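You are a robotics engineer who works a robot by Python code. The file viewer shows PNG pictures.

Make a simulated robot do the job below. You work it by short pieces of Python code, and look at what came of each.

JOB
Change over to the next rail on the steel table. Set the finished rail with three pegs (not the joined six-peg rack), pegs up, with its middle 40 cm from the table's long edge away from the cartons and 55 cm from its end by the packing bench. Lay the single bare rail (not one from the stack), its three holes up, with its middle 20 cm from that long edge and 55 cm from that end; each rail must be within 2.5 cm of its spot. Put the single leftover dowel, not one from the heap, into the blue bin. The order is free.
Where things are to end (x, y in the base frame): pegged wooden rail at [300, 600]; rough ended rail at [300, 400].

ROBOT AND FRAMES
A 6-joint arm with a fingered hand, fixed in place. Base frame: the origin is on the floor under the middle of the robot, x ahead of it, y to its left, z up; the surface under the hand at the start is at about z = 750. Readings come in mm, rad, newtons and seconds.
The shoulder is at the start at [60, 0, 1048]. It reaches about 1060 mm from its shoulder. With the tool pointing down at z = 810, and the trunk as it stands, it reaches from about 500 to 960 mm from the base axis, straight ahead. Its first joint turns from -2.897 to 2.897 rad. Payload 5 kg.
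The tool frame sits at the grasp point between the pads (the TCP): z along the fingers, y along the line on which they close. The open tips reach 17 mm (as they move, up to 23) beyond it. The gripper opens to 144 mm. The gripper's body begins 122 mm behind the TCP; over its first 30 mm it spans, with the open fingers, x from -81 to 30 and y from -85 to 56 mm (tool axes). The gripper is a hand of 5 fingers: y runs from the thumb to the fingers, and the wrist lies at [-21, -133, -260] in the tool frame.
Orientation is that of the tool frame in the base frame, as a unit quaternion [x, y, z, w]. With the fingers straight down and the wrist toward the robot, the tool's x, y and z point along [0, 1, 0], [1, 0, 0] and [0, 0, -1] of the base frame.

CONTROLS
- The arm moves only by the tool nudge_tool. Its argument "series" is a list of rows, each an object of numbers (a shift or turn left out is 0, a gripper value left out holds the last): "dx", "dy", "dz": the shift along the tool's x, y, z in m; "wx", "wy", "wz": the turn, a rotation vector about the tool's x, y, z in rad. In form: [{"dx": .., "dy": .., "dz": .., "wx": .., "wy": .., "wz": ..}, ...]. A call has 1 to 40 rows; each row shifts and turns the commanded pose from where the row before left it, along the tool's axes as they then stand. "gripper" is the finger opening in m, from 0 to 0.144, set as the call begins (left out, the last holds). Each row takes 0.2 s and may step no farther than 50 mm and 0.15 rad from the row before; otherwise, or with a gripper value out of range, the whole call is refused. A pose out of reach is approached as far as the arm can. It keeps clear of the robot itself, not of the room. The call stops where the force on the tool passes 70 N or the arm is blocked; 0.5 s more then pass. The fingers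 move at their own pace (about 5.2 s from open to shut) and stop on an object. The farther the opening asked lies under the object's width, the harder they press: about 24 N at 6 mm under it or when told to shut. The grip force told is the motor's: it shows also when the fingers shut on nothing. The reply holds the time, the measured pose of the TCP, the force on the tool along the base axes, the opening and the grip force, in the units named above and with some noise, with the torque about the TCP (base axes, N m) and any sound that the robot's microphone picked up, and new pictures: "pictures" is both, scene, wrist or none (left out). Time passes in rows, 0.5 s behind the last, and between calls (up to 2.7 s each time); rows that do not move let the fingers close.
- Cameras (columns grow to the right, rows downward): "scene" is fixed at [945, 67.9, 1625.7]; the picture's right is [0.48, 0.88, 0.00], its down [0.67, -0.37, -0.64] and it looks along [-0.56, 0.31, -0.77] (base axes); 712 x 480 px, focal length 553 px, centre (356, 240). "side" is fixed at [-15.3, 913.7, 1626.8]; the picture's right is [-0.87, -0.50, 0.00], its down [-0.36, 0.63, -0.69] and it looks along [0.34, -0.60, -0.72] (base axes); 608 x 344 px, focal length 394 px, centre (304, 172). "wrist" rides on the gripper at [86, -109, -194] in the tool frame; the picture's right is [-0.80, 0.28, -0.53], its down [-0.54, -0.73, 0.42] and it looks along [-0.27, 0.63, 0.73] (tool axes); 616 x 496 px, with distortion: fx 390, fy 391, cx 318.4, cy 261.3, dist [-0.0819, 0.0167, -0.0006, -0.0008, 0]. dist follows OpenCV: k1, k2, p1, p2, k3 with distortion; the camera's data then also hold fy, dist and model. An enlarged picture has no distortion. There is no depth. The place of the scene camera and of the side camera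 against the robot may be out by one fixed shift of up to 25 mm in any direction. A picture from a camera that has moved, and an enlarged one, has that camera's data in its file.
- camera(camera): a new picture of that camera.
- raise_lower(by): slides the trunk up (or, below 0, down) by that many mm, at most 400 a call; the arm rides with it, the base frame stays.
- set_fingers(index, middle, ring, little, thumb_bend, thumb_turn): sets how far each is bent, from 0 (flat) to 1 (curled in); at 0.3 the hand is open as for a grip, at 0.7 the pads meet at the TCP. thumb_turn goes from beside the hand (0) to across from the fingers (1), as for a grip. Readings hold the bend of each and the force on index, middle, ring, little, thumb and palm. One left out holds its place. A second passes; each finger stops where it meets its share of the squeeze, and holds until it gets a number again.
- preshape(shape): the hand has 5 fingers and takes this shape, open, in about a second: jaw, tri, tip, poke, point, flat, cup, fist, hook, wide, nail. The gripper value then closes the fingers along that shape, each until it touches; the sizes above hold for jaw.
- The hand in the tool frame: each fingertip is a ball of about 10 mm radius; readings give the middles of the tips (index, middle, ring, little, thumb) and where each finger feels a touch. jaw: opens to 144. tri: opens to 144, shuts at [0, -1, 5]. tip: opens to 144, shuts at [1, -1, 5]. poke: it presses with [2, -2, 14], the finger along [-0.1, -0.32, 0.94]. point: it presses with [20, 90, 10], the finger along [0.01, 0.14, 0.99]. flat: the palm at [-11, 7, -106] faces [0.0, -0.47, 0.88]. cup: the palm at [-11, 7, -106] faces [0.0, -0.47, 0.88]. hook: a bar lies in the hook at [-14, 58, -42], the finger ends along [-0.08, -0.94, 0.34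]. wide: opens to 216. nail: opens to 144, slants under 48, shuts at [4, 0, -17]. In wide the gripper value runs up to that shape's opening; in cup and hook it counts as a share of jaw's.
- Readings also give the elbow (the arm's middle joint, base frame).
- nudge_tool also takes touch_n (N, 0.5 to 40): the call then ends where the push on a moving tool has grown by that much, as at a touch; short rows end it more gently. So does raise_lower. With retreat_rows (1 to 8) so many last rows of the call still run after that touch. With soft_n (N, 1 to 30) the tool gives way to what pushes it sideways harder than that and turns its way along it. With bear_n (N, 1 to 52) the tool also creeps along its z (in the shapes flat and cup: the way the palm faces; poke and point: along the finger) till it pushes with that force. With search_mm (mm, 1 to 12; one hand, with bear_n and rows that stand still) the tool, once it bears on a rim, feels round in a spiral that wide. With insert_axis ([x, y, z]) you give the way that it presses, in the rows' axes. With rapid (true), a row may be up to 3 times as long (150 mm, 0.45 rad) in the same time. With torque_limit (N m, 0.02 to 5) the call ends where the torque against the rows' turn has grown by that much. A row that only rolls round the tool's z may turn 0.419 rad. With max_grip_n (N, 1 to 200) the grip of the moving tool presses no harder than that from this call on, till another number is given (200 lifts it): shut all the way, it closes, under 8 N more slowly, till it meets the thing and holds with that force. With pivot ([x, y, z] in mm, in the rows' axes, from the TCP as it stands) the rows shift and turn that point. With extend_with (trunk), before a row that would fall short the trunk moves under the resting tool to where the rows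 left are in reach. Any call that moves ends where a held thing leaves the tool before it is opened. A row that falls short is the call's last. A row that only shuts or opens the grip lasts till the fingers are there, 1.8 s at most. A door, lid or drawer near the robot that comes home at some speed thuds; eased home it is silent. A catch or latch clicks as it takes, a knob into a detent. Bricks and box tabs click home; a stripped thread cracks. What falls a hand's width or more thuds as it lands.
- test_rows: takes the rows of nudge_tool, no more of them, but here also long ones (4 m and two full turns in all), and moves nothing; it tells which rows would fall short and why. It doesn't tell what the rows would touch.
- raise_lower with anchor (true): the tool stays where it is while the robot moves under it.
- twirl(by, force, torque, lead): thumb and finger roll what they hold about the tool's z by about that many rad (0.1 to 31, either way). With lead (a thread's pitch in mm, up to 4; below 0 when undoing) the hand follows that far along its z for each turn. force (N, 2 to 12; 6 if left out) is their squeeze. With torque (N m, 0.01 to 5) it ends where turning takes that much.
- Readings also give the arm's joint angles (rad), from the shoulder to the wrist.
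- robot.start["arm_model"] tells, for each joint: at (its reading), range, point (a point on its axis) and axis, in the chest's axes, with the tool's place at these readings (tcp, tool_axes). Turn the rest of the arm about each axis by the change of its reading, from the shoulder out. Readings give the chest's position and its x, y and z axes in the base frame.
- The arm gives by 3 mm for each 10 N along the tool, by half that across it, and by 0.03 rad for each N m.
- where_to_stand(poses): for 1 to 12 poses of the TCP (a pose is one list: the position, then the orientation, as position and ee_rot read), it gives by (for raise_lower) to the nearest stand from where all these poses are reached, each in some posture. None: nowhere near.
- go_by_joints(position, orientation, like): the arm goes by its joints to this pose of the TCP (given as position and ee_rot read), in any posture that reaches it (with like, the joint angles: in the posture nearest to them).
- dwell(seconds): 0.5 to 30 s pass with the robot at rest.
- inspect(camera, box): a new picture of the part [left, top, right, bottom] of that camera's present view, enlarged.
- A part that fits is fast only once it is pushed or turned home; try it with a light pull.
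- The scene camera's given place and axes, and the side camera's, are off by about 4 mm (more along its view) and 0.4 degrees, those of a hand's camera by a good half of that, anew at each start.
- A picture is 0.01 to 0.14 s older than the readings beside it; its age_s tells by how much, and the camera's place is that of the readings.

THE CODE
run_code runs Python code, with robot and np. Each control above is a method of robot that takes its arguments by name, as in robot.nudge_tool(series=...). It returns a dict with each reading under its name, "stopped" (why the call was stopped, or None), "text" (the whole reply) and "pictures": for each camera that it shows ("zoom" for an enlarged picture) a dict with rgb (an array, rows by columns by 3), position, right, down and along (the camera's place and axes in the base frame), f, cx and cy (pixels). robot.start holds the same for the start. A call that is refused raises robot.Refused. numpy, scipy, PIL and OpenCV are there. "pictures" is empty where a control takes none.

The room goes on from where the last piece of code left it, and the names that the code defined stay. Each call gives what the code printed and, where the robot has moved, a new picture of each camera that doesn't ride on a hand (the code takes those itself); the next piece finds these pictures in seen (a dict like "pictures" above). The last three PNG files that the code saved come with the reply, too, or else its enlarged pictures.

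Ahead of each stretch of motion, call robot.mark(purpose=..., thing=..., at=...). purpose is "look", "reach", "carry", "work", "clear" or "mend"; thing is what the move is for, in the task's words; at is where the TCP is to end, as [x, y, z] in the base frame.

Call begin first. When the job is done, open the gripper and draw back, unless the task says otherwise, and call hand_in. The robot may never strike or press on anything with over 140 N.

Request:
begin()

```text
The code runs in /workdir/runs/start0.
t: 0.0
position: [204.3, 472.0, 1095.3]
ee_rot: [0.707, 0.707, -0.001, 0.0]
force: [0.7, -0.1, -0.2]
ft_torque: [0.0, -0.01, -0.01]
finger_gap: 143.5
grip_force: 0.1
shape: jaw
bend: [0.3, 0.3, 0.3, 0.3, 0.3, 0.97]
finger forces: [0.0, 0.0, 0.0, 0.1, 0.0, 0.1]
fingertips: [[8.9, 81.5, 4.5], [-16.3, 81.4, 5.3], [-39.7, 82.7, -0.3], [-60.9, 79.6, -26.0], [-0.6, -83.4, 3.4]]
joint angles: [-1.545, 0.002, 0.0, 1.775, -1.161, 1.667, 1.173]
elbow: [59.9, 42.5, 1403.6]
trunk travel left (down, up): [-457.0, 133.0]
chest position: [0.4, 1.5, 1047.6]
chest axes: [[1.0, 0.0, 0.0002], [0.0, 1.0, -0.0015], [-0.0002, 0.0015, 1.0]]
at 0 s; pictures: scene, side
```

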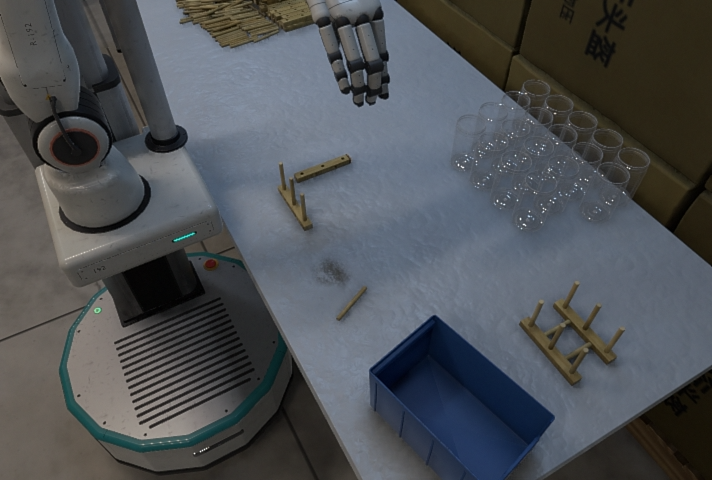

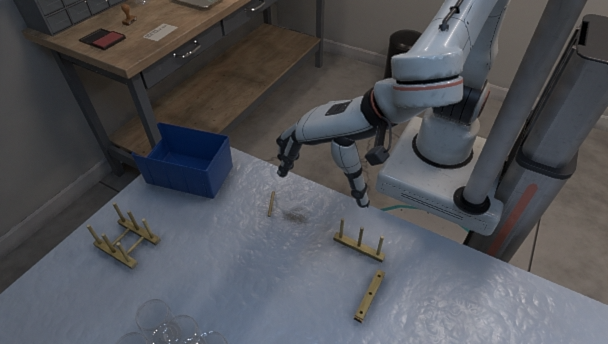

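```python
import json
from PIL import Image
print(robot.start.keys())
print(robot.start['arm_model'])
for k,v in robot.start['pictures'].items():
    print(k,{a:b for a,b in v.items() if a!='rgb'})
z1=robot.inspect(camera='scene',box=[260,140,380,240])
z2=robot.inspect(camera='side',box=[315,210,415,335])
w=robot.camera(camera='wrist')
print(z1['text'],w['text'])
for n,z in (('z1',z1),('z2',z2)):
    p=z['pictures']['zoom']; print({a:b for a,b in p.items() if a!='rgb'},p['rgb'].shape)
    Image.fromarray(p['rgb']).save(n+'.png')
p=w['pictures']['wrist']; print({a:b for a,b in p.items() if a!='rgb'})
Image.fromarray(p['rgb']).save('w.png')
```

```text
dict_keys(['stopped', 'text', 't', 'position', 'ee_rot', 'force', 'ft_torque', 'finger_gap', 'grip_force', 'shape', 'bend', 'finger forces', 'fingertips', 'joint angles', 'elbow', 'trunk travel left (down, up)', 'chest position', 'chest axes', 'pictures', 'arm_model'])
{'at': [-1.54549, 0.00157, 0.0, 1.775, -1.16117, 1.66644, 1.17286], 'range': [[-2.86234, 2.86234], [-1.46608, 2.05949], [0.0, 0.0], [0.03491, 2.56563], [-2.86234, 2.86234], [-2.86234, 2.86234], [-3.00197, 3.00197]], 'point': [[60.2, -1.3, -171.4], [60.2, -1.6, 0.2], [60.3, -1.6, 106.3], [61.3, 37.5, 354.0], [64.8, 174.0, 365.7], [71.7, 447.1, 309.1], [113.8, 447.2, 253.2]], 'axis': [[-0.0002, 0.0015, -1.0], [-0.9997, 0.0254, 0.0003], [0.0, 0.0, 0.0], [-0.9997, 0.0254, 0.0003], [0.0248, 0.9789, -0.2028], [-0.3367, 0.3374, -0.8791], [0.6017, 0.0017, -0.7987]], 'slides': [False, False, False, False, False, False, False], 'tcp': [205.0, 468.9, 48.9], 'tool_axes': [[-0.0001, 1.0, 0.0021], [1.0, 0.0001, -0.0001], [-0.0001, 0.0021, -1.0]]}
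scene {'position': array([ 945. ,   67.9, 1625.7]), 'right': array([0.4841, 0.875 , 0.    ]), 'down': array([ 0.6699, -0.3706, -0.6433]), 'along': array([-0.5629,  0.3114, -0.7656]), 'f': 553.3, 'cx': 356.0, 'cy': 240.0, 'age_s': 0.097}
wrist {'position': array([  93.6,  559.8, 1288. ]), 'right': array([ 0.2842, -0.7953,  0.5355]), 'down': array([-0.725 , -0.5437, -0.4227]), 'along': array([ 0.6274, -0.2681, -0.7312]), 'f': 390.0, 'cx': 318.4, 'cy': 261.3, 'fy': 391.0, 'dist': array([-0.0819,  0.0167, -0.0006, -0.0008,  0.    ]), 'model': 'radial', 'age_s': 0.032}
side {'position': array([ -15.3,  913.7, 1626.8]), 'right': array([-0.8667, -0.4989,  0.    ]), 'down': array([-0.361 ,  0.6272, -0.6902]), 'along': array([ 0.3443, -0.5982, -0.7236]), 'f': 394.2, 'cx': 304.0, 'cy': 172.0, 'age_s': 0.073}
4.80 times; it has an f, cx and cy of its own taken
{'position': array([ 945. ,   67.9, 1625.7]), 'right': array([0.4841, 0.875 , 0.    ]), 'down': array([ 0.6699, -0.3706, -0.6433]), 'along': array([-0.5629,  0.3114, -0.7656]), 'f': 2655.6, 'cx': 528.8, 'cy': 480.0, 'age_s': 0.097} (480, 712, 3)
{'position': array([ -15.3,  913.7, 1626.8]), 'right': array([-0.8667, -0.4989,  0.    ]), 'down': array([-0.361 ,  0.6272, -0.6902]), 'along': array([ 0.3443, -0.5982, -0.7236]), 'f': 1084.7, 'cx': 136.1, 'cy': -104.6, 'age_s': 0.073} (344, 608, 3)
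{'position': array([  93.6,  559.8, 1288. ]), 'right': array([ 0.2842, -0.7953,  0.5355]), 'down': array([-0.725 , -0.5437, -0.4227]), 'along': array([ 0.6274, -0.2681, -0.7312]), 'f': 390.0, 'cx': 318.4, 'cy': 261.3, 'fy': 391.0, 'dist': array([-0.0819,  0.0167, -0.0006, -0.0008,  0.    ]), 'model': 'radial', 'age_s': 0.032}
at 0 s; pictures: z1.png, z2.png, w.png
```

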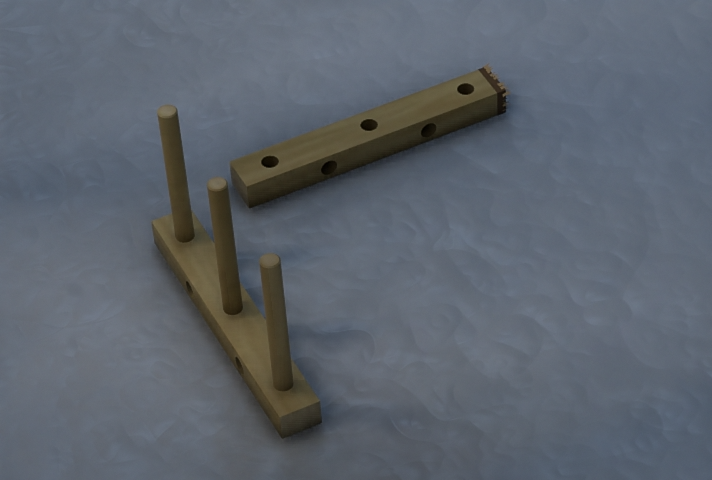

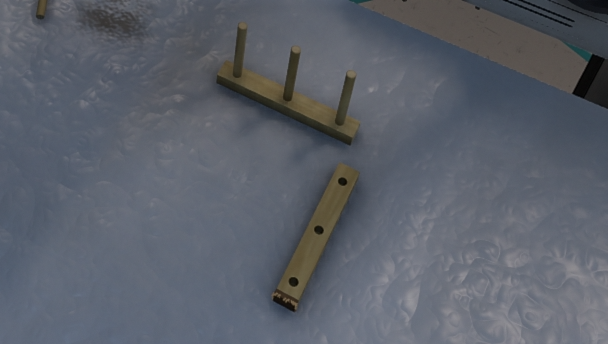

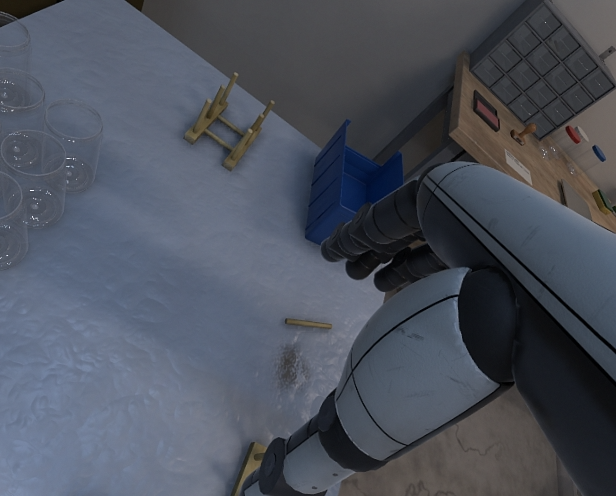

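```python
from scipy.spatial.transform import Rotation as Rot
import cv2
def ray(p,u,v):
    if 'dist' in p and p.get('dist') is not None:
        K=np.array([[p['f'],0,p['cx']],[0,p['fy'],p['cy']],[0,0,1.]])
        x,y=cv2.undistortPoints(np.array([[[u,v]]],float),K,np.array(p['dist']))[0,0]
    else:
        x=(u-p['cx'])/p['f']; y=(v-p['cy'])/p.get('fy',p['f'])
    d=np.array(p['along'])+x*np.array(p['right'])+y*np.array(p['down'])
    return np.array(p['position'],float),d/np.linalg.norm(d)
def onz(p,u,v,z,sh=0):
    o,d=ray(p,u,v); o=o+sh; return o+d*(z-o[2])/d[2]
def tri(*rs):
    A=np.zeros((3,3));b=np.zeros(3)
    for o,d in rs:
        M=np.eye(3)-np.outer(d,d);A+=M;b+=M@o
    x=np.linalg.solve(A,b)
    return x,[round(float(np.linalg.norm(np.cross(x-o,d))),1) for o,d in rs]
def proj(p,X,sh=0):
    q=np.array(X,float)-np.array(p['position'])-sh
    z=q@p['along'];x=q@p['right']/z;y=q@p['down']/z
    if p.get('dist') is not None:
        k1,k2,p1,p2,k3=p['dist'];r2=x*x+y*y;s=1+k1*r2+k2*r2*r2
        x,y=x*s+2*p1*x*y+p2*(r2+2*x*x),y*s+p1*(r2+2*y*y)+2*p2*x*y
    return np.array([p['cx']+p['f']*x,p['cy']+p.get('fy',p['f'])*y])
def zoom(cam,box,name=None):
    p=robot.inspect(camera=cam,box=box)['pictures']['zoom']
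    if name: Image.fromarray(p['rgb']).save(name+'.png')
    return p
np.set_printoptions(precision=1,suppress=True)
Z1=z1['pictures']['zoom'];Z2=z2['pictures']['zoom'];W0=w['pictures']['wrist']
S0=robot.start['pictures']['scene'];D0=robot.start['pictures']['side']
for n,a,b in [('peg1',(168,110),(351,74)),('peg2',(217,183),(295,49)),('peg3',(271,260),(242,25)),('h1',(270,161.5),(342.5,181.5)),('h2',(369,125),(318.5,230)),('h3',(465.5,89),(293.5,282))]:
    print(n,tri(ray(Z1,*a),ray(Z2,*b)))
Z3=zoom('scene',[310,265,400,335],'z3')
Z4=zoom('side',[240,180,310,225],'z4')
Z5=zoom('wrist',[260,290,360,370],'z5')
```

```text
peg1 (array([ 93.9, 353. , 831.9]), [3.1, 3.1])
peg2 (array([147.1, 352.6, 831.8]), [2.8, 2.8])
peg3 (array([200.1, 352.6, 831.6]), [3.3, 3.3])
h1 (array([ 67.8, 408.4, 754.3]), [3.4, 3.4])
h2 (array([ 67.9, 461.3, 754.3]), [3.3, 3.3])
h3 (array([ 67.6, 514.2, 754.3]), [3.4, 3.4])
at 0 s; pictures: z3.png, z4.png, z5.png
```

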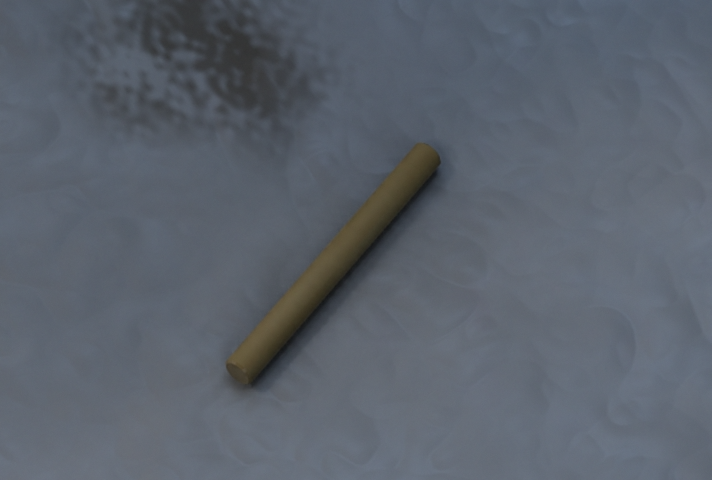

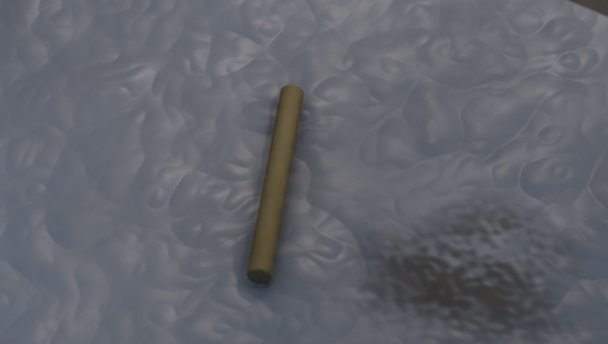

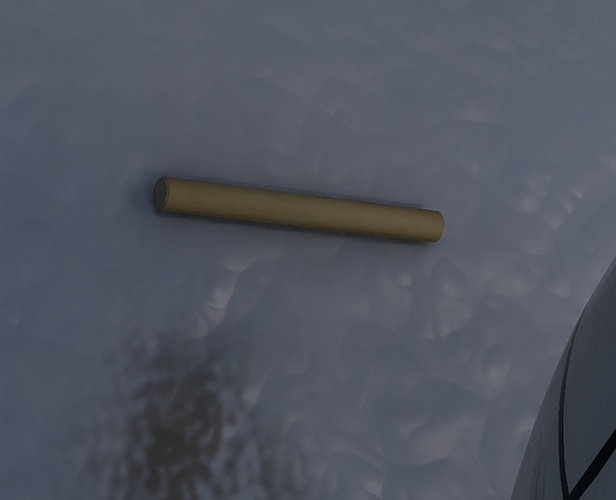

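```python
Z6=zoom('scene',[505,270,640,395],'z6')
Z7=zoom('side',[75,195,175,275],'z7')
Z8=zoom('wrist',[170,60,290,180],'z8')
```

```text
at 0 s; pictures: z6.png, z7.png, z8.png
```

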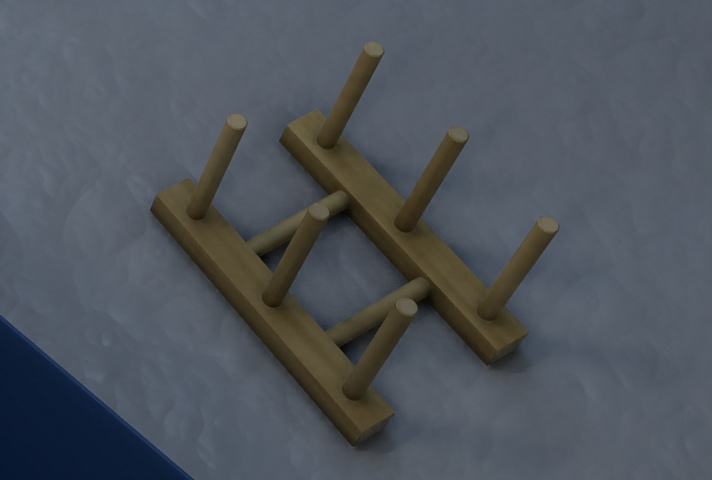

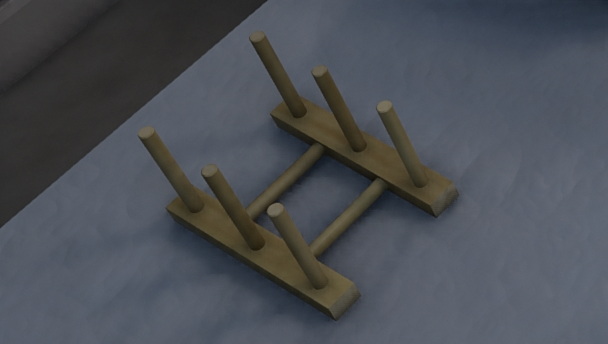

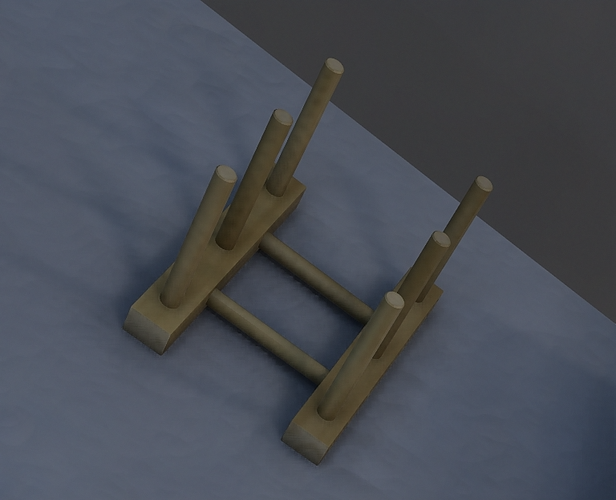

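```python
Z9=zoom('scene',[310,40,410,120],'z9')
Z10=zoom('side',[265,130,385,215],'z10')
Z11=zoom('wrist',[200,416,300,496],'z11')
R0=Rot.from_quat(robot.start['ee_rot']).as_matrix();P0=np.array(robot.start['position'])
for t in robot.start['fingertips']:
    X=P0+R0@np.array(t);print(X,proj(Z9,X),proj(Z10,X))
```

```text
[ 285.8  480.9 1090.7] [486.2 285.6] [123.3 148.5]
[ 285.7  455.7 1089.9] [406.1 314.2] [151.6 117.2]
[ 287.   432.3 1095.5] [333.2 324. ] [174.1  78.8]
[ 283.9  411.1 1121.3] [256.5 257.9] [201.1  15.9]
[ 120.9  471.4 1092. ] [179.4   8.4] [453.4 267.1]
at 0 s; pictures: z9.png, z10.png, z11.png
```

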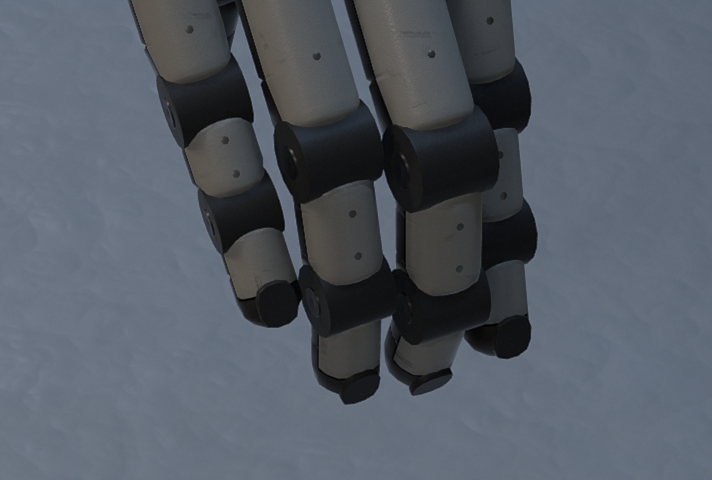

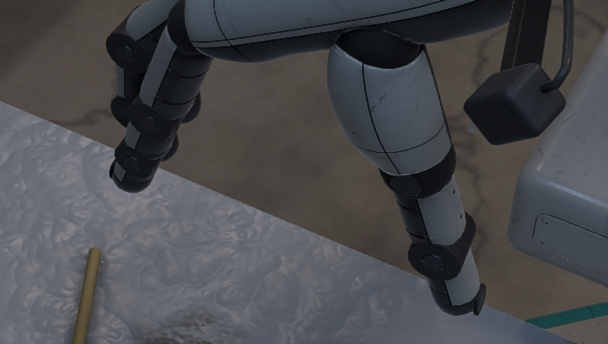

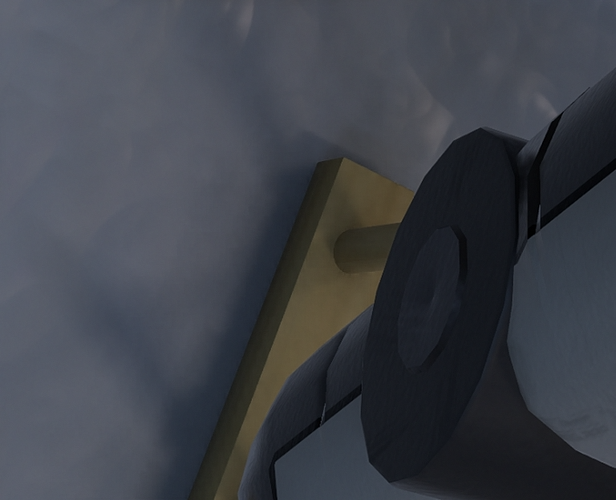

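```python
from scipy.optimize import least_squares
tips=[P0+R0@np.array(t) for t in robot.start['fingertips']]
for p in (Z1,Z3,Z6,Z9,S0):p['cam']='scene'
for p in (Z2,Z4,Z7,Z10,D0):p['cam']='side'
for p in (Z5,Z8,Z11,W0):p['cam']='wrist'
known=[(tips[0],Z9,(493,330)),(tips[1],Z9,(416,362)),(tips[2],Z9,(343,370)),(tips[3],Z9,(263,298)),(tips[0],Z10,(131,172)),(tips[4],Z10,(456,292))]
obs={'peg1':[(Z1,(168,110)),(Z2,(351,74))],'peg2':[(Z1,(217,183)),(Z2,(295,49))],'peg3':[(Z1,(271,260)),(Z2,(242,25))],
'h1':[(Z1,(270,161.5)),(Z2,(342.5,181.5))],'h2':[(Z1,(369,125)),(Z2,(318.5,230))],'h3':[(Z1,(465.5,89)),(Z2,(293.5,282))],
'A1':[(Z6,(236,122)),(Z7,(385,106)),(Z8,(393,299))],'A2':[(Z6,(318,212)),(Z7,(319,70)),(Z8,(441,238))],'A3':[(Z6,(406,306)),(Z7,(257,37)),(Z8,(484,183))],
'B1':[(Z6,(373,49)),(Z7,(276,209)),(Z8,(226,174))],'B2':[(Z6,(457,134)),(Z7,(210,171)),(Z8,(282,117))],'B3':[(Z6,(548,224)),(Z7,(147,132)),(Z8,(334,66))],
'E1':[(Z3,(238,372)),(Z4,(292,91)),(Z5,(438,226))],'E2':[(Z3,(428,154)),(Z4,(259,276)),(Z5,(160,195))],
'c1':[(Z1,(320,401)),(Z2,(218,72)),(Z11,(343,157))]}
def corr(p,x):
    q=dict(p);i={'scene':3,'side':9,'wrist':15}[p['cam']]
    M=np.array([p['right'],p['down'],p['along']]).T
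    q['position']=np.array(p['position'])+M@x[i:i+3]+(x[:3] if p['cam']!='wrist' else 0)
    M2=M@Rot.from_rotvec(x[i+3:i+6]).as_matrix()
    q['right'],q['down'],q['along']=M2.T
    return q
def fit(extra=None):
    names=list(obs)
    x0=np.concatenate([np.zeros(21)]+[tri(*[ray(p,*uv) for p,uv in obs[n]])[0] for n in names])
    sig=np.array([14]*3+[2.5,2.5,4,.005,.005,.005]*2+[1.5,1.5,2.5,.003,.003,.003])
    def res(x):
        r=list(x[:21]/sig)
        for X,p,uv in known:
            q=corr(p,x);r+=list((proj(q,X)-uv)/q['f']*np.linalg.norm(X-q['position'])/1.2)
        pts={n:x[21+3*i:24+3*i] for i,n in enumerate(names)}
        for n in names:
            X=pts[n]
            for p,uv in obs[n]:
                q=corr(p,x);r+=list((proj(q,X)-uv)/q['f']*np.linalg.norm(X-q['position'])/0.6)
        if extra:r+=extra(pts)
        return np.array(r)
    s=least_squares(res,x0,x_scale=np.concatenate([sig,np.ones(len(x0)-21)]))
    print('cost',s.cost,'shift',s.x[:3],np.round(s.x[3:21]/sig[3:],1))
    return s.x[:21],{n:s.x[21+3*i:24+3*i] for i,n in enumerate(names)}
def ex(p):
    return [(p['E1'][2]-p['E2'][2])/.5,(p['h1'][2]-p['h3'][2])/.5,(p['peg1'][2]-p['peg3'][2])/.5]
CX,PT=fit(ex)
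for n in PT:print(n,PT[n])
```

```text
cost 12.13479334591751 shift [ 1.8 -1.1 14.5] [-0.1 -0.2  0.4  0.2 -0.7  0.9 -0.2 -0.3 -0.  -0.3 -0.3  0.2  0.7 -0.7
 -0.2  1.1 -0.1 -0.1]
peg1 [ 95.1 351.6 847.1]
peg2 [148.3 351.2 847.1]
peg3 [201.3 351.2 847. ]
h1 [ 68.9 406.9 769.5]
h2 [ 69.1 459.8 769.4]
h3 [ 68.8 512.6 769.4]
A1 [633.7 598.6 843.1]
A2 [687.1 598.5 843.1]
A3 [739.5 598.9 843. ]
B1 [633.7 679.9 843.1]
B2 [686.5 680.3 842.5]
B3 [739.5 680.1 842.7]
E1 [446.  299.9 757.6]
E2 [407.9 380.6 757.4]
c1 [217.7 359.8 769.9]
at 0 s; pictures: none, as the robot has not moved
```

```python
C=lambda p:corr(p,CX)
print('pegged top corners');
for uv in [(152,221),(281,417),(320,401)]:print(onz(C(Z1),*uv,769.5))
for z in (750,752,754):print('bottom',z,onz(C(Z1),283,437,z),onz(C(Z1),322,421,z),onz(C(Z1),250,208,z))
print('bare top corners')
for uv in [(231,162),(247,186),(487,65),(507,90)]:print(onz(C(Z1),*uv,769.5))
for uv in [(339,163),(359,170),(273,294),(298,303)]:print(onz(C(Z2),*uv,769.5))
print('table edges')
for uv in [(222,215),(358,478),(545,478),(711,368),(400,5),(711,270)]:print(onz(C(S0),*uv,751))
Z12=zoom('scene',[355,300,575,480],'z12')
Z13=zoom('side',[120,110,250,205],'z13')
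Z14=zoom('scene',[440,70,660,240],'z14')
```

```text
pegged top corners
[ 78.3 341.4 769.5]
[218.2 341.2 769.5]
[218.1 360.2 769.5]
bottom 750 [213. 343. 750.] [213.  362.3 750. ] [ 73.8 392.2 750. ]
bottom 752 [214.7 342.4 752. ] [214.7 361.6 752. ] [ 75.7 391.5 752. ]
bottom 754 [216.3 341.7 754. ] [216.3 360.9 754. ] [ 77.7 390.7 754. ]
bare top corners
[ 60.  390.5 769.5]
[ 78.7 390.2 769.5]
[ 58.7 530.  769.5]
[ 79.6 529.8 769.5]
[ 78.7 391.3 769.5]
[ 60.5 388.9 769.5]
[ 79.1 530.4 769.5]
[ 58.2 527.1 769.5]
table edges
[ 83.2 204.9 751. ]
[709.8 195.8 751. ]
[849.7 447.  751. ]
[849.1 825.3 751. ]
[-517.6 1037.5  751. ]
[ 704.7 1006.3  751. ]
at 0 s; pictures: z12.png, z13.png, z14.png
```

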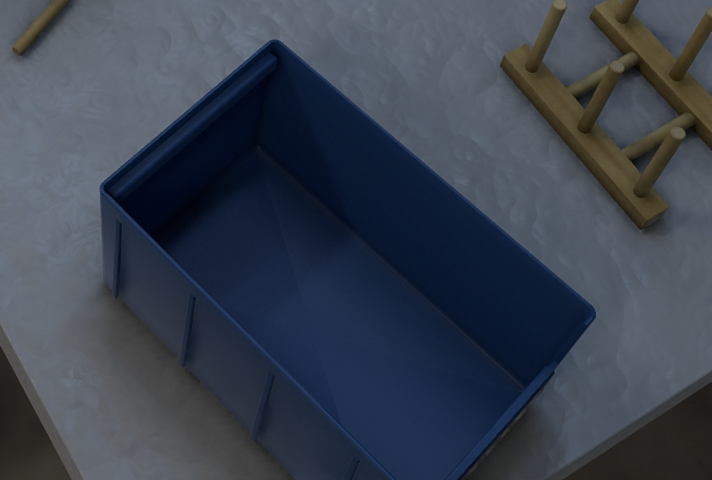

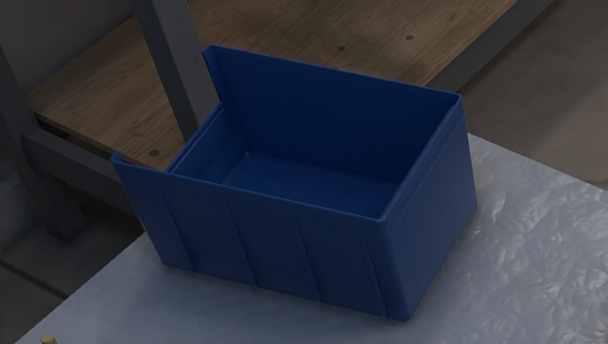

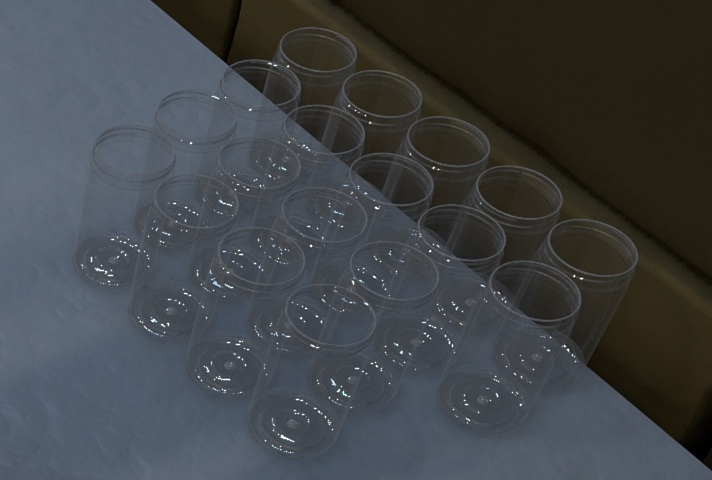

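```python
Z12['cam']='scene';Z13['cam']='side';Z14['cam']='scene'
for a,b in [((274,42),(385,220)),((102,187),(460,95)),((595,312),(116,155))]:print(tri(ray(C(Z12),*a),ray(C(Z13),*b)))
print('bin floor',onz(C(Z12),259,147,754),onz(C(Z12),524,388,754),onz(C(Z13),247,153,754))
for uv in [(113,260),(168,312),(228,365),(292,424),(352,380),(482,400)]:print('jar',onz(C(Z14),*uv,754))
for z in (860,880,900):print(onz(C(Z14),331,316,z),onz(C(Z14),134,151,z))
```

```text
(array([581.7, 407.6, 874.5]), [1.3, 1.3])
(array([616.2, 268.7, 877.4]), [0.1, 0.1])
(array([805.6, 459.2, 878.1]), [1.7, 1.7])
bin floor [588.6 407.3 754. ] [798.9 455.8 754. ] [836.  323.7 754. ]
jar [205.4 764.6 754. ]
jar [278.3 766.3 754. ]
jar [349.6 770.5 754. ]
jar [422.9 773.1 754. ]
jar [409.8 844.4 754. ]
jar [475.2 917.1 754. ]
[418.4 781.2 860. ] [198.2 771.7 860. ]
[431.9 762.9 880. ] [217.3 753.6 880. ]
[445.5 744.6 900. ] [236.5 735.5 900. ]
at 0 s; pictures: none, as the robot has not moved
```

```python
def ex(p):
    r=[(p['E1'][2]-p['E2'][2])/.5,(p['h1'][2]-p['h3'][2])/.3,(p['peg1'][2]-p['peg3'][2])/.3]
    r+=[(p[n][2]-p['peg2'][2])/1.5 for n in ('A1','A3','B1','B3')]
    r+=[(p['h2'][2]-p['E1'][2]-10)/1.0]
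    return r
CX,PT=fit(ex)
for n in PT:print(n,PT[n])
def Ry(deg):
    a=np.radians(deg);y=np.array([np.cos(a),np.sin(a),0]);z=np.array([0,0,-1.]);return np.array([np.cross(y,z),y,z]).T
def rows_between(P,R,poses):
    rows=[]
    for Q,S in poses:
        d=R.T@(np.array(Q)-P)/1000;wv=Rot.from_matrix(R.T@S).as_rotvec()
        rows.append(dict(dx=float(d[0]),dy=float(d[1]),dz=float(d[2]),wx=float(wv[0]),wy=float(wv[1]),wz=float(wv[2])))
        P,R=np.array(Q,float),S
    return rows
plan=[([69,462,840],0),([69,462,768],0),([69,462,900],0),([300,402,900],0),([300,402,768],0),([300,402,880],0),([148,351,890],90),([148,351,768],90),([148,351,830],90),([300,600,830],70),([300,600,768],70),([300,600,890],70),([427,340,830],25),([427,340,755],25),([427,340,930],25),([700,362,930],15),([700,362,820],15)]
r=robot.test_rows(series=rows_between(P0,R0,[(p,Ry(a)) for p,a in plan]));print(r['text'])
for a in (90,-90,45):
    print(a,robot.where_to_stand(poses=[[148,351,768]+list(Rot.from_matrix(Ry(a)).as_quat())])['text'])
```

```text
cost 14.209712012341502 shift [-0.1 -0.9 15.8] [-0.  -0.4  0.3 -0.4 -0.4  0.3 -0.2 -0.3  0.2 -0.4 -0.7  0.7  0.7 -0.9
 -0.6  1.7 -0.1  0.4]
peg1 [ 95.8 351.8 846. ]
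peg2 [149.  351.4 845.6]
peg3 [202.1 351.5 846. ]
h1 [ 69.8 407.2 768.1]
h2 [ 69.9 460.1 768. ]
h3 [ 69.6 513.  768.1]
A1 [634.3 599.4 845. ]
A2 [687.6 599.4 845.1]
A3 [740.  599.7 845.2]
B1 [634.2 680.7 845.1]
B2 [686.9 681.1 844.6]
B3 [739.9 681.  845.1]
E1 [447.2 300.6 757.8]
E2 [409.  381.4 757.6]
c1 [218.8 360.3 769.1]
would fall short: row 1, 2, 3, 7, 8, 9, 10 (row 1: the arm would meet the robot's body; short by 35.0 mm and 0.0 rad; another posture of the arm reaches the last pose; with extend_with the robot looks for a place from which the rows are in reach)
fingertips at the last pose, as now bent (base frame): [[777.0, 391.0, 816.0], [784.0, 367.0, 815.0], [791.0, 345.0, 821.0], [794.0, 323.0, 847.0], [621.0, 340.0, 818.0]]
90 by: -200.0
-90 by: 0.0
45 by: -200.0
at 0 s; pictures: scene, side
```

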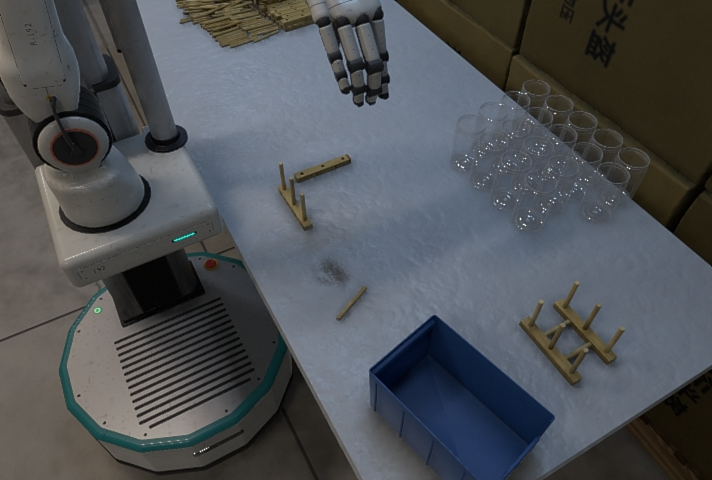

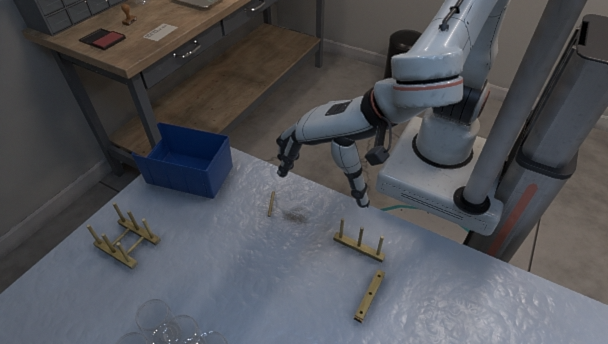

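```python
AM=robot.start['arm_model'];CH=np.array(robot.start['chest position'])
def fk(q,ch=None):
    ch=CH if ch is None else ch
    R=np.eye(3);t=np.zeros(3);pts=[]
    for i in range(7):
        p=np.array(AM['point'][i]);a=np.array(AM['axis'][i])
        pts.append(R@p+t+ch)
        if np.linalg.norm(a)<.5:continue
        Ri=Rot.from_rotvec(a/np.linalg.norm(a)*(q[i]-AM['at'][i])).as_matrix()
        t=t+R@(p-Ri@p);R=R@Ri
    return R@np.array(AM['tcp'])+t+ch,R@np.array(AM['tool_axes']).T,pts
def ik(P,R,q0,ch=None):
    idx=[0,1,3,4,5,6]
    def f(x):
        q=np.zeros(7);q[idx]=x;p,r,_=fk(q,ch)
        return np.r_[(p-P)/300,Rot.from_matrix(r.T@R).as_rotvec()]
    s=least_squares(f,np.array(q0)[idx]);q=np.zeros(7);q[idx]=s.x
    return q,s.cost
def follow(plan,q=None,P=None,a=0,ch=None):
    q=np.array(AM['at']) if q is None else q;P=P0 if P is None else P
    for Q,b in plan:
        for s in np.linspace(0,1,9)[1:]:
            q,c=ik(P+(np.array(Q)-P)*s,Ry(a+(b-a)*s),q,ch)
        P=np.array(Q,float);a=b
        pts=fk(q,ch)[2]
        print(Q,b,[round(float(v),2) for v in q],'%.0e'%c,'elb',pts[3],'wr',pts[5])
follow(plan)
for nm,Q in (('bare',[69,462,768]),('peg',[148,351,768]),('pegtop',[148,351,825])):
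    for a in (-180,-135,-110,-90,-60,-45,-30,-15,0,30,90,180):
        pl=[([(Q[0]+204)/2,(Q[1]+472)/2,1000],a/2),([Q[0],Q[1],900],a),(Q,a)]
        print(nm,a,robot.test_rows(series=rows_between(P0,R0,[(p,Ry(b)) for p,b in pl]))['text'].split('\n')[0][:230])
zoom('scene',[0,0,300,300],'a');zoom('side',[340,0,608,300],'b');
```

```text
[69, 462, 840] 0 [-1.85, 0.32, 0.0, 2.07, -1.07, 1.28, 1.94] 1e-22 elb [  20.2  142.2 1371.6] wr [ -64.3  440.8 1100.2]
[69, 462, 768] 0 [-1.85, 0.47, 0.0, 2.07, -1.09, 1.13, 2.12] 4e-31 elb [   7.4  187.6 1345.5] wr [ -64.3  440.8 1028.2]
[69, 462, 900] 0 [-1.85, 0.21, 0.0, 2.03, -1.08, 1.41, 1.8] 5e-28 elb [  29.8  108.6 1385.4] wr [ -64.3  440.8 1160.2]
[300, 402, 900] 0 [-1.3, 0.06, 0.0, 2.23, -1.13, 1.02, 1.61] 2e-22 elb [  76.7   56.9 1398.8] wr [ 166.7  380.8 1160.2]
[300, 402, 768] 0 [-1.3, 0.36, 0.0, 2.27, -1.37, 0.8, 2.09] 3e-26 elb [ 103.5  153.3 1366.1] wr [ 166.7  380.8 1028.2]
[300, 402, 880] 0 [-1.3, 0.1, 0.0, 2.24, -1.16, 0.98, 1.67] 2e-26 elb [  80.2   69.6 1396.3] wr [ 166.7  380.8 1140.2]
[148, 351, 890] 90 [-1.11, -0.37, 0.0, 2.66, 0.72, 0.43, -1.29] 1e-18 elb [  20.5  -81.1 1392.1] wr [ 169.3  217.7 1150.2]
[148, 351, 768] 90 [-1.11, 0.07, 0.0, 2.72, 2.16, 0.41, -2.78] 2e-30 elb [  88.5   55.2 1398.3] wr [ 169.3  217.6 1028.2]
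[148, 351, 830] 90 [-1.11, -0.18, 0.0, 2.71, 1.41, 0.31, -1.95] 5e-24 elb [  49.6  -22.8 1402.9] wr [ 169.3  217.7 1090.2]
[300, 600, 830] 70 [-1.14, 0.46, 0.0, 1.88, 0.25, 0.19, -0.4] 2e-25 elb [ 140.7  174.5 1347.5] wr [ 274.4  467.4 1090.2]
[300, 600, 768] 70 [-1.14, 0.58, 0.0, 1.89, 0.92, 0.07, -1.02] 2e-28 elb [ 154.7  205.2 1322.9] wr [ 274.4  467.4 1028.2]
[300, 600, 890] 70 [-1.14, 0.36, 0.0, 1.85, 0.08, 0.33, -0.31] 6e-24 elb [ 128.2  147.2 1364.7] wr [ 274.4  467.4 1150.2]
[427, 340, 830] 25 [-0.8, 0.14, 0.0, 2.35, -1.47, 0.26, 1.63] 5e-18 elb [ 121.4   62.5 1392.9] wr [ 315.1  264.4 1090.2]
[427, 340, 755] 25 [-0.8, 0.34, 0.0, 2.36, -2.29, 0.32, 2.45] 2e-21 elb [ 168.1  111.  1368.4] wr [ 315.1  264.4 1015.2]
[427, 340, 930] 25 [-0.81, -0.07, 0.0, 2.28, -0.73, 0.45, 0.77] 5e-18 elb [  70.8   10.  1403.5] wr [ 315.1  264.4 1190.2]
[700, 362, 930] 15 [-0.54, 0.53, 0.0, 1.48, -0.49, 0.6, 0.36] 5e-21 elb [ 244.4  108.9 1332.5] wr [ 576.7  307.  1190.2]
[700, 362, 820] 15 [-0.54, 0.68, 0.0, 1.55, -0.63, 0.38, 0.63] 2e-24 elb [ 277.   128.3 1299.6] wr [ 576.7  307.  1080.2]
bare -180 would fall short: row 2, 3 (row 2: joint 6 at its end (1 is at the shoulder); short by 56.0 mm and 0.716 rad; another posture of the arm reaches the last pose; with extend_with the robot looks for a place from which the rows are i
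bare -135 would fall short: row 2, 3 (row 2: joint 6 at its end (1 is at the shoulder); short by 4.0 mm and 0.035 rad; another posture of the arm reaches the last pose; with extend_with the robot looks for a place from which the rows are in
bare -110 every row is in reach
bare -90 every row is in reach
bare -60 every row is in reach
bare -45 every row is in reach
bare -30 every row is in reach
bare -15 would fall short: row 2, 3 (row 2: the arm would meet the robot's body; short by 16.0 mm and 0.017 rad; the last pose is in reach with the trunk moved by 100.0 mm; with extend_with the robot looks for a place from which the rows a
bare 0 would fall short: row 2, 3 (row 2: the arm would meet the robot's body; short by 4.0 mm and 0.0 rad; the last pose is in reach with the trunk moved by 100.0 mm; with extend_with the robot looks for a place from which the rows are 
bare 30 would fall short: row 3 (row 3: the arm would meet the robot's body; short by 40.0 mm and 0.0 rad; the last pose is in reach with the trunk moved by -50.0 mm; with extend_with the robot looks for a place from which the rows are in
bare 90 every row is in reach
bare 180 every row is in reach
peg -180 would fall short: row 2, 3 (row 2: joint 6 at its end (1 is at the shoulder); short by 44.0 mm and 0.576 rad; another posture of the arm reaches the last pose; with extend_with the robot looks for a place from which the rows are i
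peg -135 every row is in reach
peg -110 every row is in reach
peg -90 every row is in reach
peg -60 every row is in reach
peg -45 every row is in reach
peg -30 every row is in reach
peg -15 every row is in reach
peg 0 every row is in reach
peg 30 would fall short: row 2, 3 (row 2: joint 3 at its end (1 is at the shoulder); short by 10.0 mm and 0.017 rad; the last pose is in reach with the trunk moved by -200.0 mm; with extend_with the robot looks for a place from which the
peg 90 would fall short: row 2, 3 (row 2: joint 3 at its end (1 is at the shoulder); short by 51.0 mm and 0.332 rad; the last pose is in reach with the trunk moved by -200.0 mm; with extend_with the robot looks for a place from which the
peg 180 every row is in reach
pegtop -180 would fall short: row 2, 3 (row 2: joint 6 at its end (1 is at the shoulder); short by 44.0 mm and 0.576 rad; another posture of the arm reaches the last pose; with extend_with the robot looks for a place from which the rows are i
pegtop -135 every row is in reach
pegtop -110 every row is in reach
pegtop -90 every row is in reach
pegtop -60 every row is in reach
pegtop -45 every row is in reach
pegtop -30 every row is in reach
pegtop -15 every row is in reach
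pegtop 0 every row is in reach
pegtop 30 would fall short: row 2, 3 (row 2: joint 3 at its end (1 is at the shoulder); short by 10.0 mm and 0.017 rad; the last pose is in reach with the trunk moved by -100.0 mm; with extend_with the robot looks for a place from which the
pegtop 90 would fall short: row 2, 3 (row 2: joint 3 at its end (1 is at the shoulder); short by 51.0 mm and 0.332 rad; the last pose is in reach with the trunk moved by -150.0 mm; with extend_with the robot looks for a place from which the
pegtop 180 every row is in reach
at 0 s; pictures: scene, side, a.png, b.png
```

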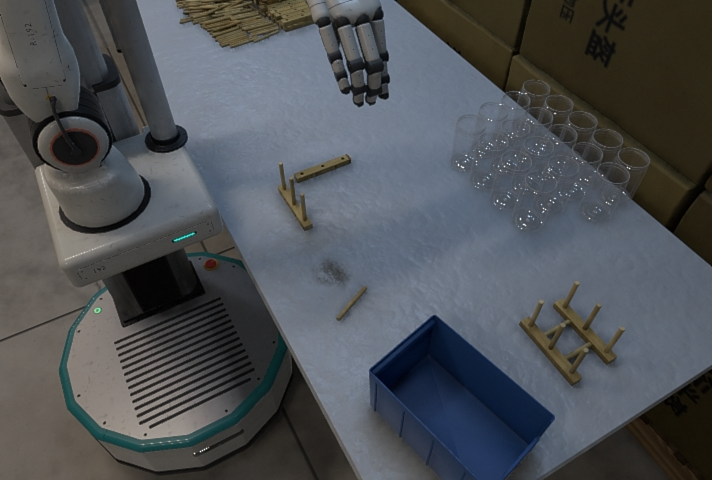

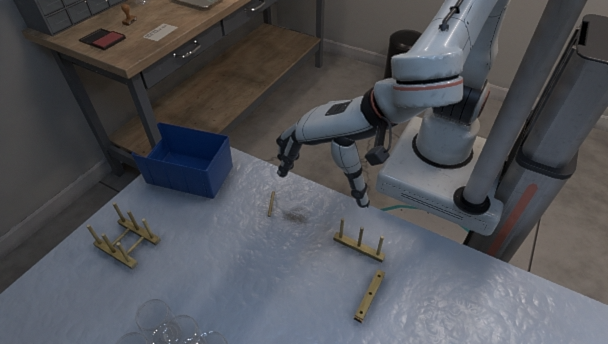

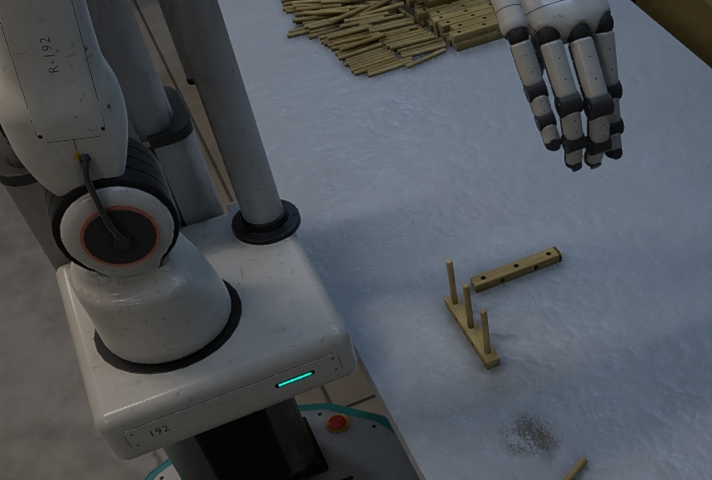

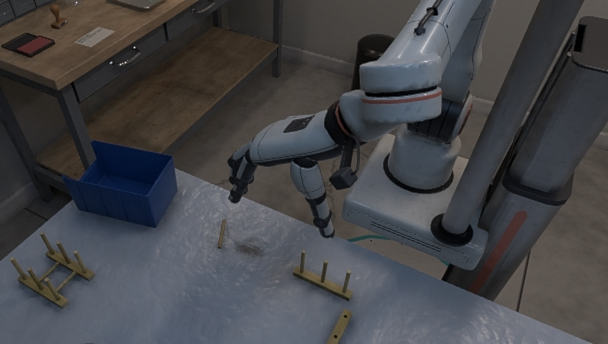

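```python
def RT(a,tx=0,ty=0):return Ry(a)@Rot.from_rotvec(np.radians([tx,ty,0])).as_matrix()
for a,tx,ty in [(0,0,0),(-5,0,0),(5,0,0),(0,3,0),(0,5,0),(0,8,0),(0,0,-5),(0,0,-10),(0,0,-15),(0,2,-5),(0,3,-5),(0,2,-8)]:
    S=RT(a,tx,ty);Q=np.array([70,462,768.])
    q,c=ik(Q,S,[-1.85,0.47,0,2.07,-1.09,1.13,2.12])
    pl=[([200,500,850],S),([120,470,820],S),([70,462,768],S),([70,462,800],S),([70,462,840],S)]
    print(a,tx,ty,round(q[0],3),fk(q)[2][3],robot.test_rows(series=rows_between(P0,R0,pl))['text'].split('\n')[0][:180])
follow([([148,351,900],-90),([148,351,768],-90),([300,600,768],-90),([300,600,880],-90),([69,462,840],0),([69,462,768],0),([300,402,768],0),([300,402,830],0),([427,340,830],25),([427,340,755],25),([427,340,930],25),([700,362,930],15),([700,362,820],15)])
print()
follow([([148,351,900],-90),([148,351,768],-90),([300,600,768],-90),([300,600,880],-90),([69,462,840],0),([69,462,768],0),([300,402,768],0),([300,402,830],0),([427,340,830],25),([427,340,755],25),([427,340,930],25),([700,362,930],15),([700,362,820],15)],ch=CH+[0,0,100])
```

```text
0 0 0 -1.845 [   7.8  187.6 1345.6] would fall short: row 3, 4, 5 (row 3: the arm would meet the robot's body; short by 20.0 mm and 0.0 rad; the last pose is in reach with the trunk moved by -100.0 mm; with extend_wi
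-5 0 0 -1.841 [   6.8  194.  1341.3] would fall short: row 3, 4, 5 (row 3: the arm would meet the robot's body; short by 18.0 mm and 0.0 rad; the last pose is in reach with the trunk moved by -100.0 mm; with extend_wi
5 0 0 -1.847 [   9.2  181.1 1349.8] would fall short: row 3, 4, 5 (row 3: the arm would meet the robot's body; short by 20.0 mm and 0.0 rad; the last pose is in reach with the trunk moved by -250.0 mm; with extend_wi
0 3 0 -1.816 [  14.9  182.7 1349.8] would fall short: row 4, 5 (row 4: the arm would meet the robot's body; short by 7.0 mm and 0.0 rad; the last pose is in reach with the trunk moved by -50.0 mm; with extend_with th
0 5 0 -1.796 [  19.5  179.7 1352.2] every row is in reach
0 8 0 -1.765 [  26.2  175.6 1355.5] every row is in reach
0 0 -5 -1.832 [   7.2  199.5 1337.6] would fall short: row 3, 4, 5 (row 3: the arm would meet the robot's body; short by 12.0 mm and 0.0 rad; the last pose is in reach with the trunk moved by -100.0 mm; with extend_wi
0 0 -10 -1.82 [   6.4  212.5 1328.1] would fall short: row 3, 4, 5 (row 3: the arm would meet the robot's body; short by 3.0 mm and 0.0 rad; the last pose is in reach with the trunk moved by -150.0 mm; with extend_wit
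0 0 -15 -1.81 [   5.5  226.2 1316.9] every row is in reach
0 2 -5 -1.813 [  11.9  196.6 1340.4] every row is in reach
0 3 -5 -1.804 [  14.2  195.2 1341.8] every row is in reach
0 2 -8 -1.807 [  11.4  204.5 1334.9] every row is in reach
[148, 351, 900] -90 [-1.44, 0.29, 0.0, 1.93, -0.69, 1.9, 2.42] 3e-19 elb [  79.4  136.4 1376. ] wr [ 126.8  484.3 1160.2]
[148, 351, 768] -90 [-1.44, 0.53, 0.0, 1.97, -0.53, 1.53, 2.61] 3e-28 elb [  89.4  210.1 1333.6] wr [ 126.8  484.3 1028.2]
[300, 600, 768] -90 [-1.28, 1.4, 0.0, 0.37, -1.29, 2.64, 1.73] 6e-18 elb [ 161.9  340.4 1070.8] wr [ 278.8  733.3 1028.2]
[300, 600, 880] -90 [-1.28, 1.22, 0.0, 0.43, -1.77, 3.14, 1.23] 2e-04 elb [ 158.9  330.9 1134.3] wr [ 276.2  726.  1140.9]
[69, 462, 840] 0 [-1.85, 0.32, 0.0, 2.07, -3.5, 5.01, -0.49] 2e-21 elb [  20.2  142.2 1371.6] wr [ -64.3  440.7 1100.2]
[69, 462, 768] 0 [-1.85, 0.47, 0.0, 2.07, -3.61, 5.15, -0.41] 2e-16 elb [   7.4  187.6 1345.5] wr [ -64.3  440.7 1028.2]
[300, 402, 768] 0 [-1.3, 0.36, 0.0, 2.27, -4.09, 5.49, -0.64] 1e-23 elb [ 103.5  153.3 1366.1] wr [ 166.7  380.7 1028.2]
[300, 402, 830] 0 [-1.3, 0.2, 0.0, 2.27, -3.91, 5.4, -0.83] 2e-29 elb [  90.   104.8 1386.7] wr [ 166.7  380.7 1090.2]
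[427, 340, 830] 25 [-0.8, 0.14, 0.0, 2.35, -4.48, 6.03, -1.38] 1e-21 elb [ 121.4   62.5 1392.9] wr [ 315.2  264.4 1090.2]
[427, 340, 755] 25 [-0.8, 0.34, 0.0, 2.36, -5.27, 5.97, -0.53] 2e-21 elb [ 168.1  111.  1368.4] wr [ 315.2  264.4 1015.2]
[427, 340, 930] 25 [-0.81, -0.07, 0.0, 2.28, -3.65, 5.84, -2.15] 5e-18 elb [  70.8    9.9 1403.5] wr [ 315.1  264.4 1190.2]
[700, 362, 930] 15 [-0.54, 0.53, 0.0, 1.48, -3.33, 5.68, -2.47] 5e-21 elb [ 244.4  108.9 1332.5] wr [ 576.7  306.9 1190.2]
[700, 362, 820] 15 [-0.54, 0.68, 0.0, 1.55, -3.58, 5.9, -2.32] 2e-24 elb [ 277.   128.3 1299.6] wr [ 576.7  306.9 1080.2]

[148, 351, 900] -90 [-1.44, 0.46, 0.0, 1.97, -0.56, 1.61, 2.57] 1e-19 elb [  86.8  191.  1447. ] wr [ 126.8  484.3 1160.2]
[148, 351, 768] -90 [-1.44, 0.76, 0.0, 1.92, -0.46, 1.3, 2.71] 4e-28 elb [  97.4  268.7 1378.2] wr [ 126.8  484.4 1028.2]
[300, 600, 768] -90 [-1.28, 1.62, 0.0, 0.21, -1.17, 2.5, 1.85] 1e-04 elb [ 160.8  337.1 1093.2] wr [ 276.8  727.5 1030. ]
[300, 600, 880] -90 [-1.28, 1.48, 0.0, 0.19, -1.77, 3.14, 1.24] 3e-05 elb [ 162.1  341.  1141. ] wr [ 279.7  736.1 1139.6]
[69, 462, 840] 0 [-1.85, 0.54, 0.0, 2.07, -1.1, 1.08, 2.18] 1e-19 elb [   2.2  205.8 1432.2] wr [ -64.3  440.8 1100.2]
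[69, 462, 768] 0 [-1.85, 0.71, 0.0, 2.02, -1.15, 0.98, 2.35] 2e-30 elb [ -10.6  250.8 1390. ] wr [ -64.3  440.8 1028.2]
[300, 402, 768] 0 [-1.3, 0.63, 0.0, 2.22, -1.63, 0.73, 2.46] 6e-24 elb [ 125.3  231.5 1410.2] wr [ 166.7  380.8 1028.2]
[300, 402, 830] 0 [-1.3, 0.46, 0.0, 2.26, -1.47, 0.76, 2.23] 2e-30 elb [ 112.   183.8 1448.2] wr [ 166.7  380.8 1090.2]
[427, 340, 830] 25 [-0.8, 0.41, 0.0, 2.35, -2.46, 0.37, 2.6] 6e-19 elb [ 184.   127.6 1456.3] wr [ 315.1  264.4 1090.2]
[427, 340, 755] 25 [-0.8, 0.64, 0.0, 2.29, -2.76, 0.53, 2.83] 1e-26 elb [ 229.2  174.5 1408.2] wr [ 315.1  264.4 1015.2]
[427, 340, 930] 25 [-0.8, 0.14, 0.0, 2.35, -1.47, 0.26, 1.63] 1e-17 elb [ 121.4   62.5 1492.9] wr [ 315.1  264.4 1190.2]
[700, 362, 930] 15 [-0.54, 0.66, 0.0, 1.55, -0.61, 0.4, 0.6] 5e-18 elb [ 273.7  126.3 1403.4] wr [ 576.7  307.  1190.2]
[700, 362, 820] 15 [-0.54, 0.85, 0.0, 1.54, -0.98, 0.24, 1.07] 3e-22 elb [ 311.   148.5 1352.6] wr [ 576.7  307.  1080.2]
at 0 s; pictures: scene, side
```

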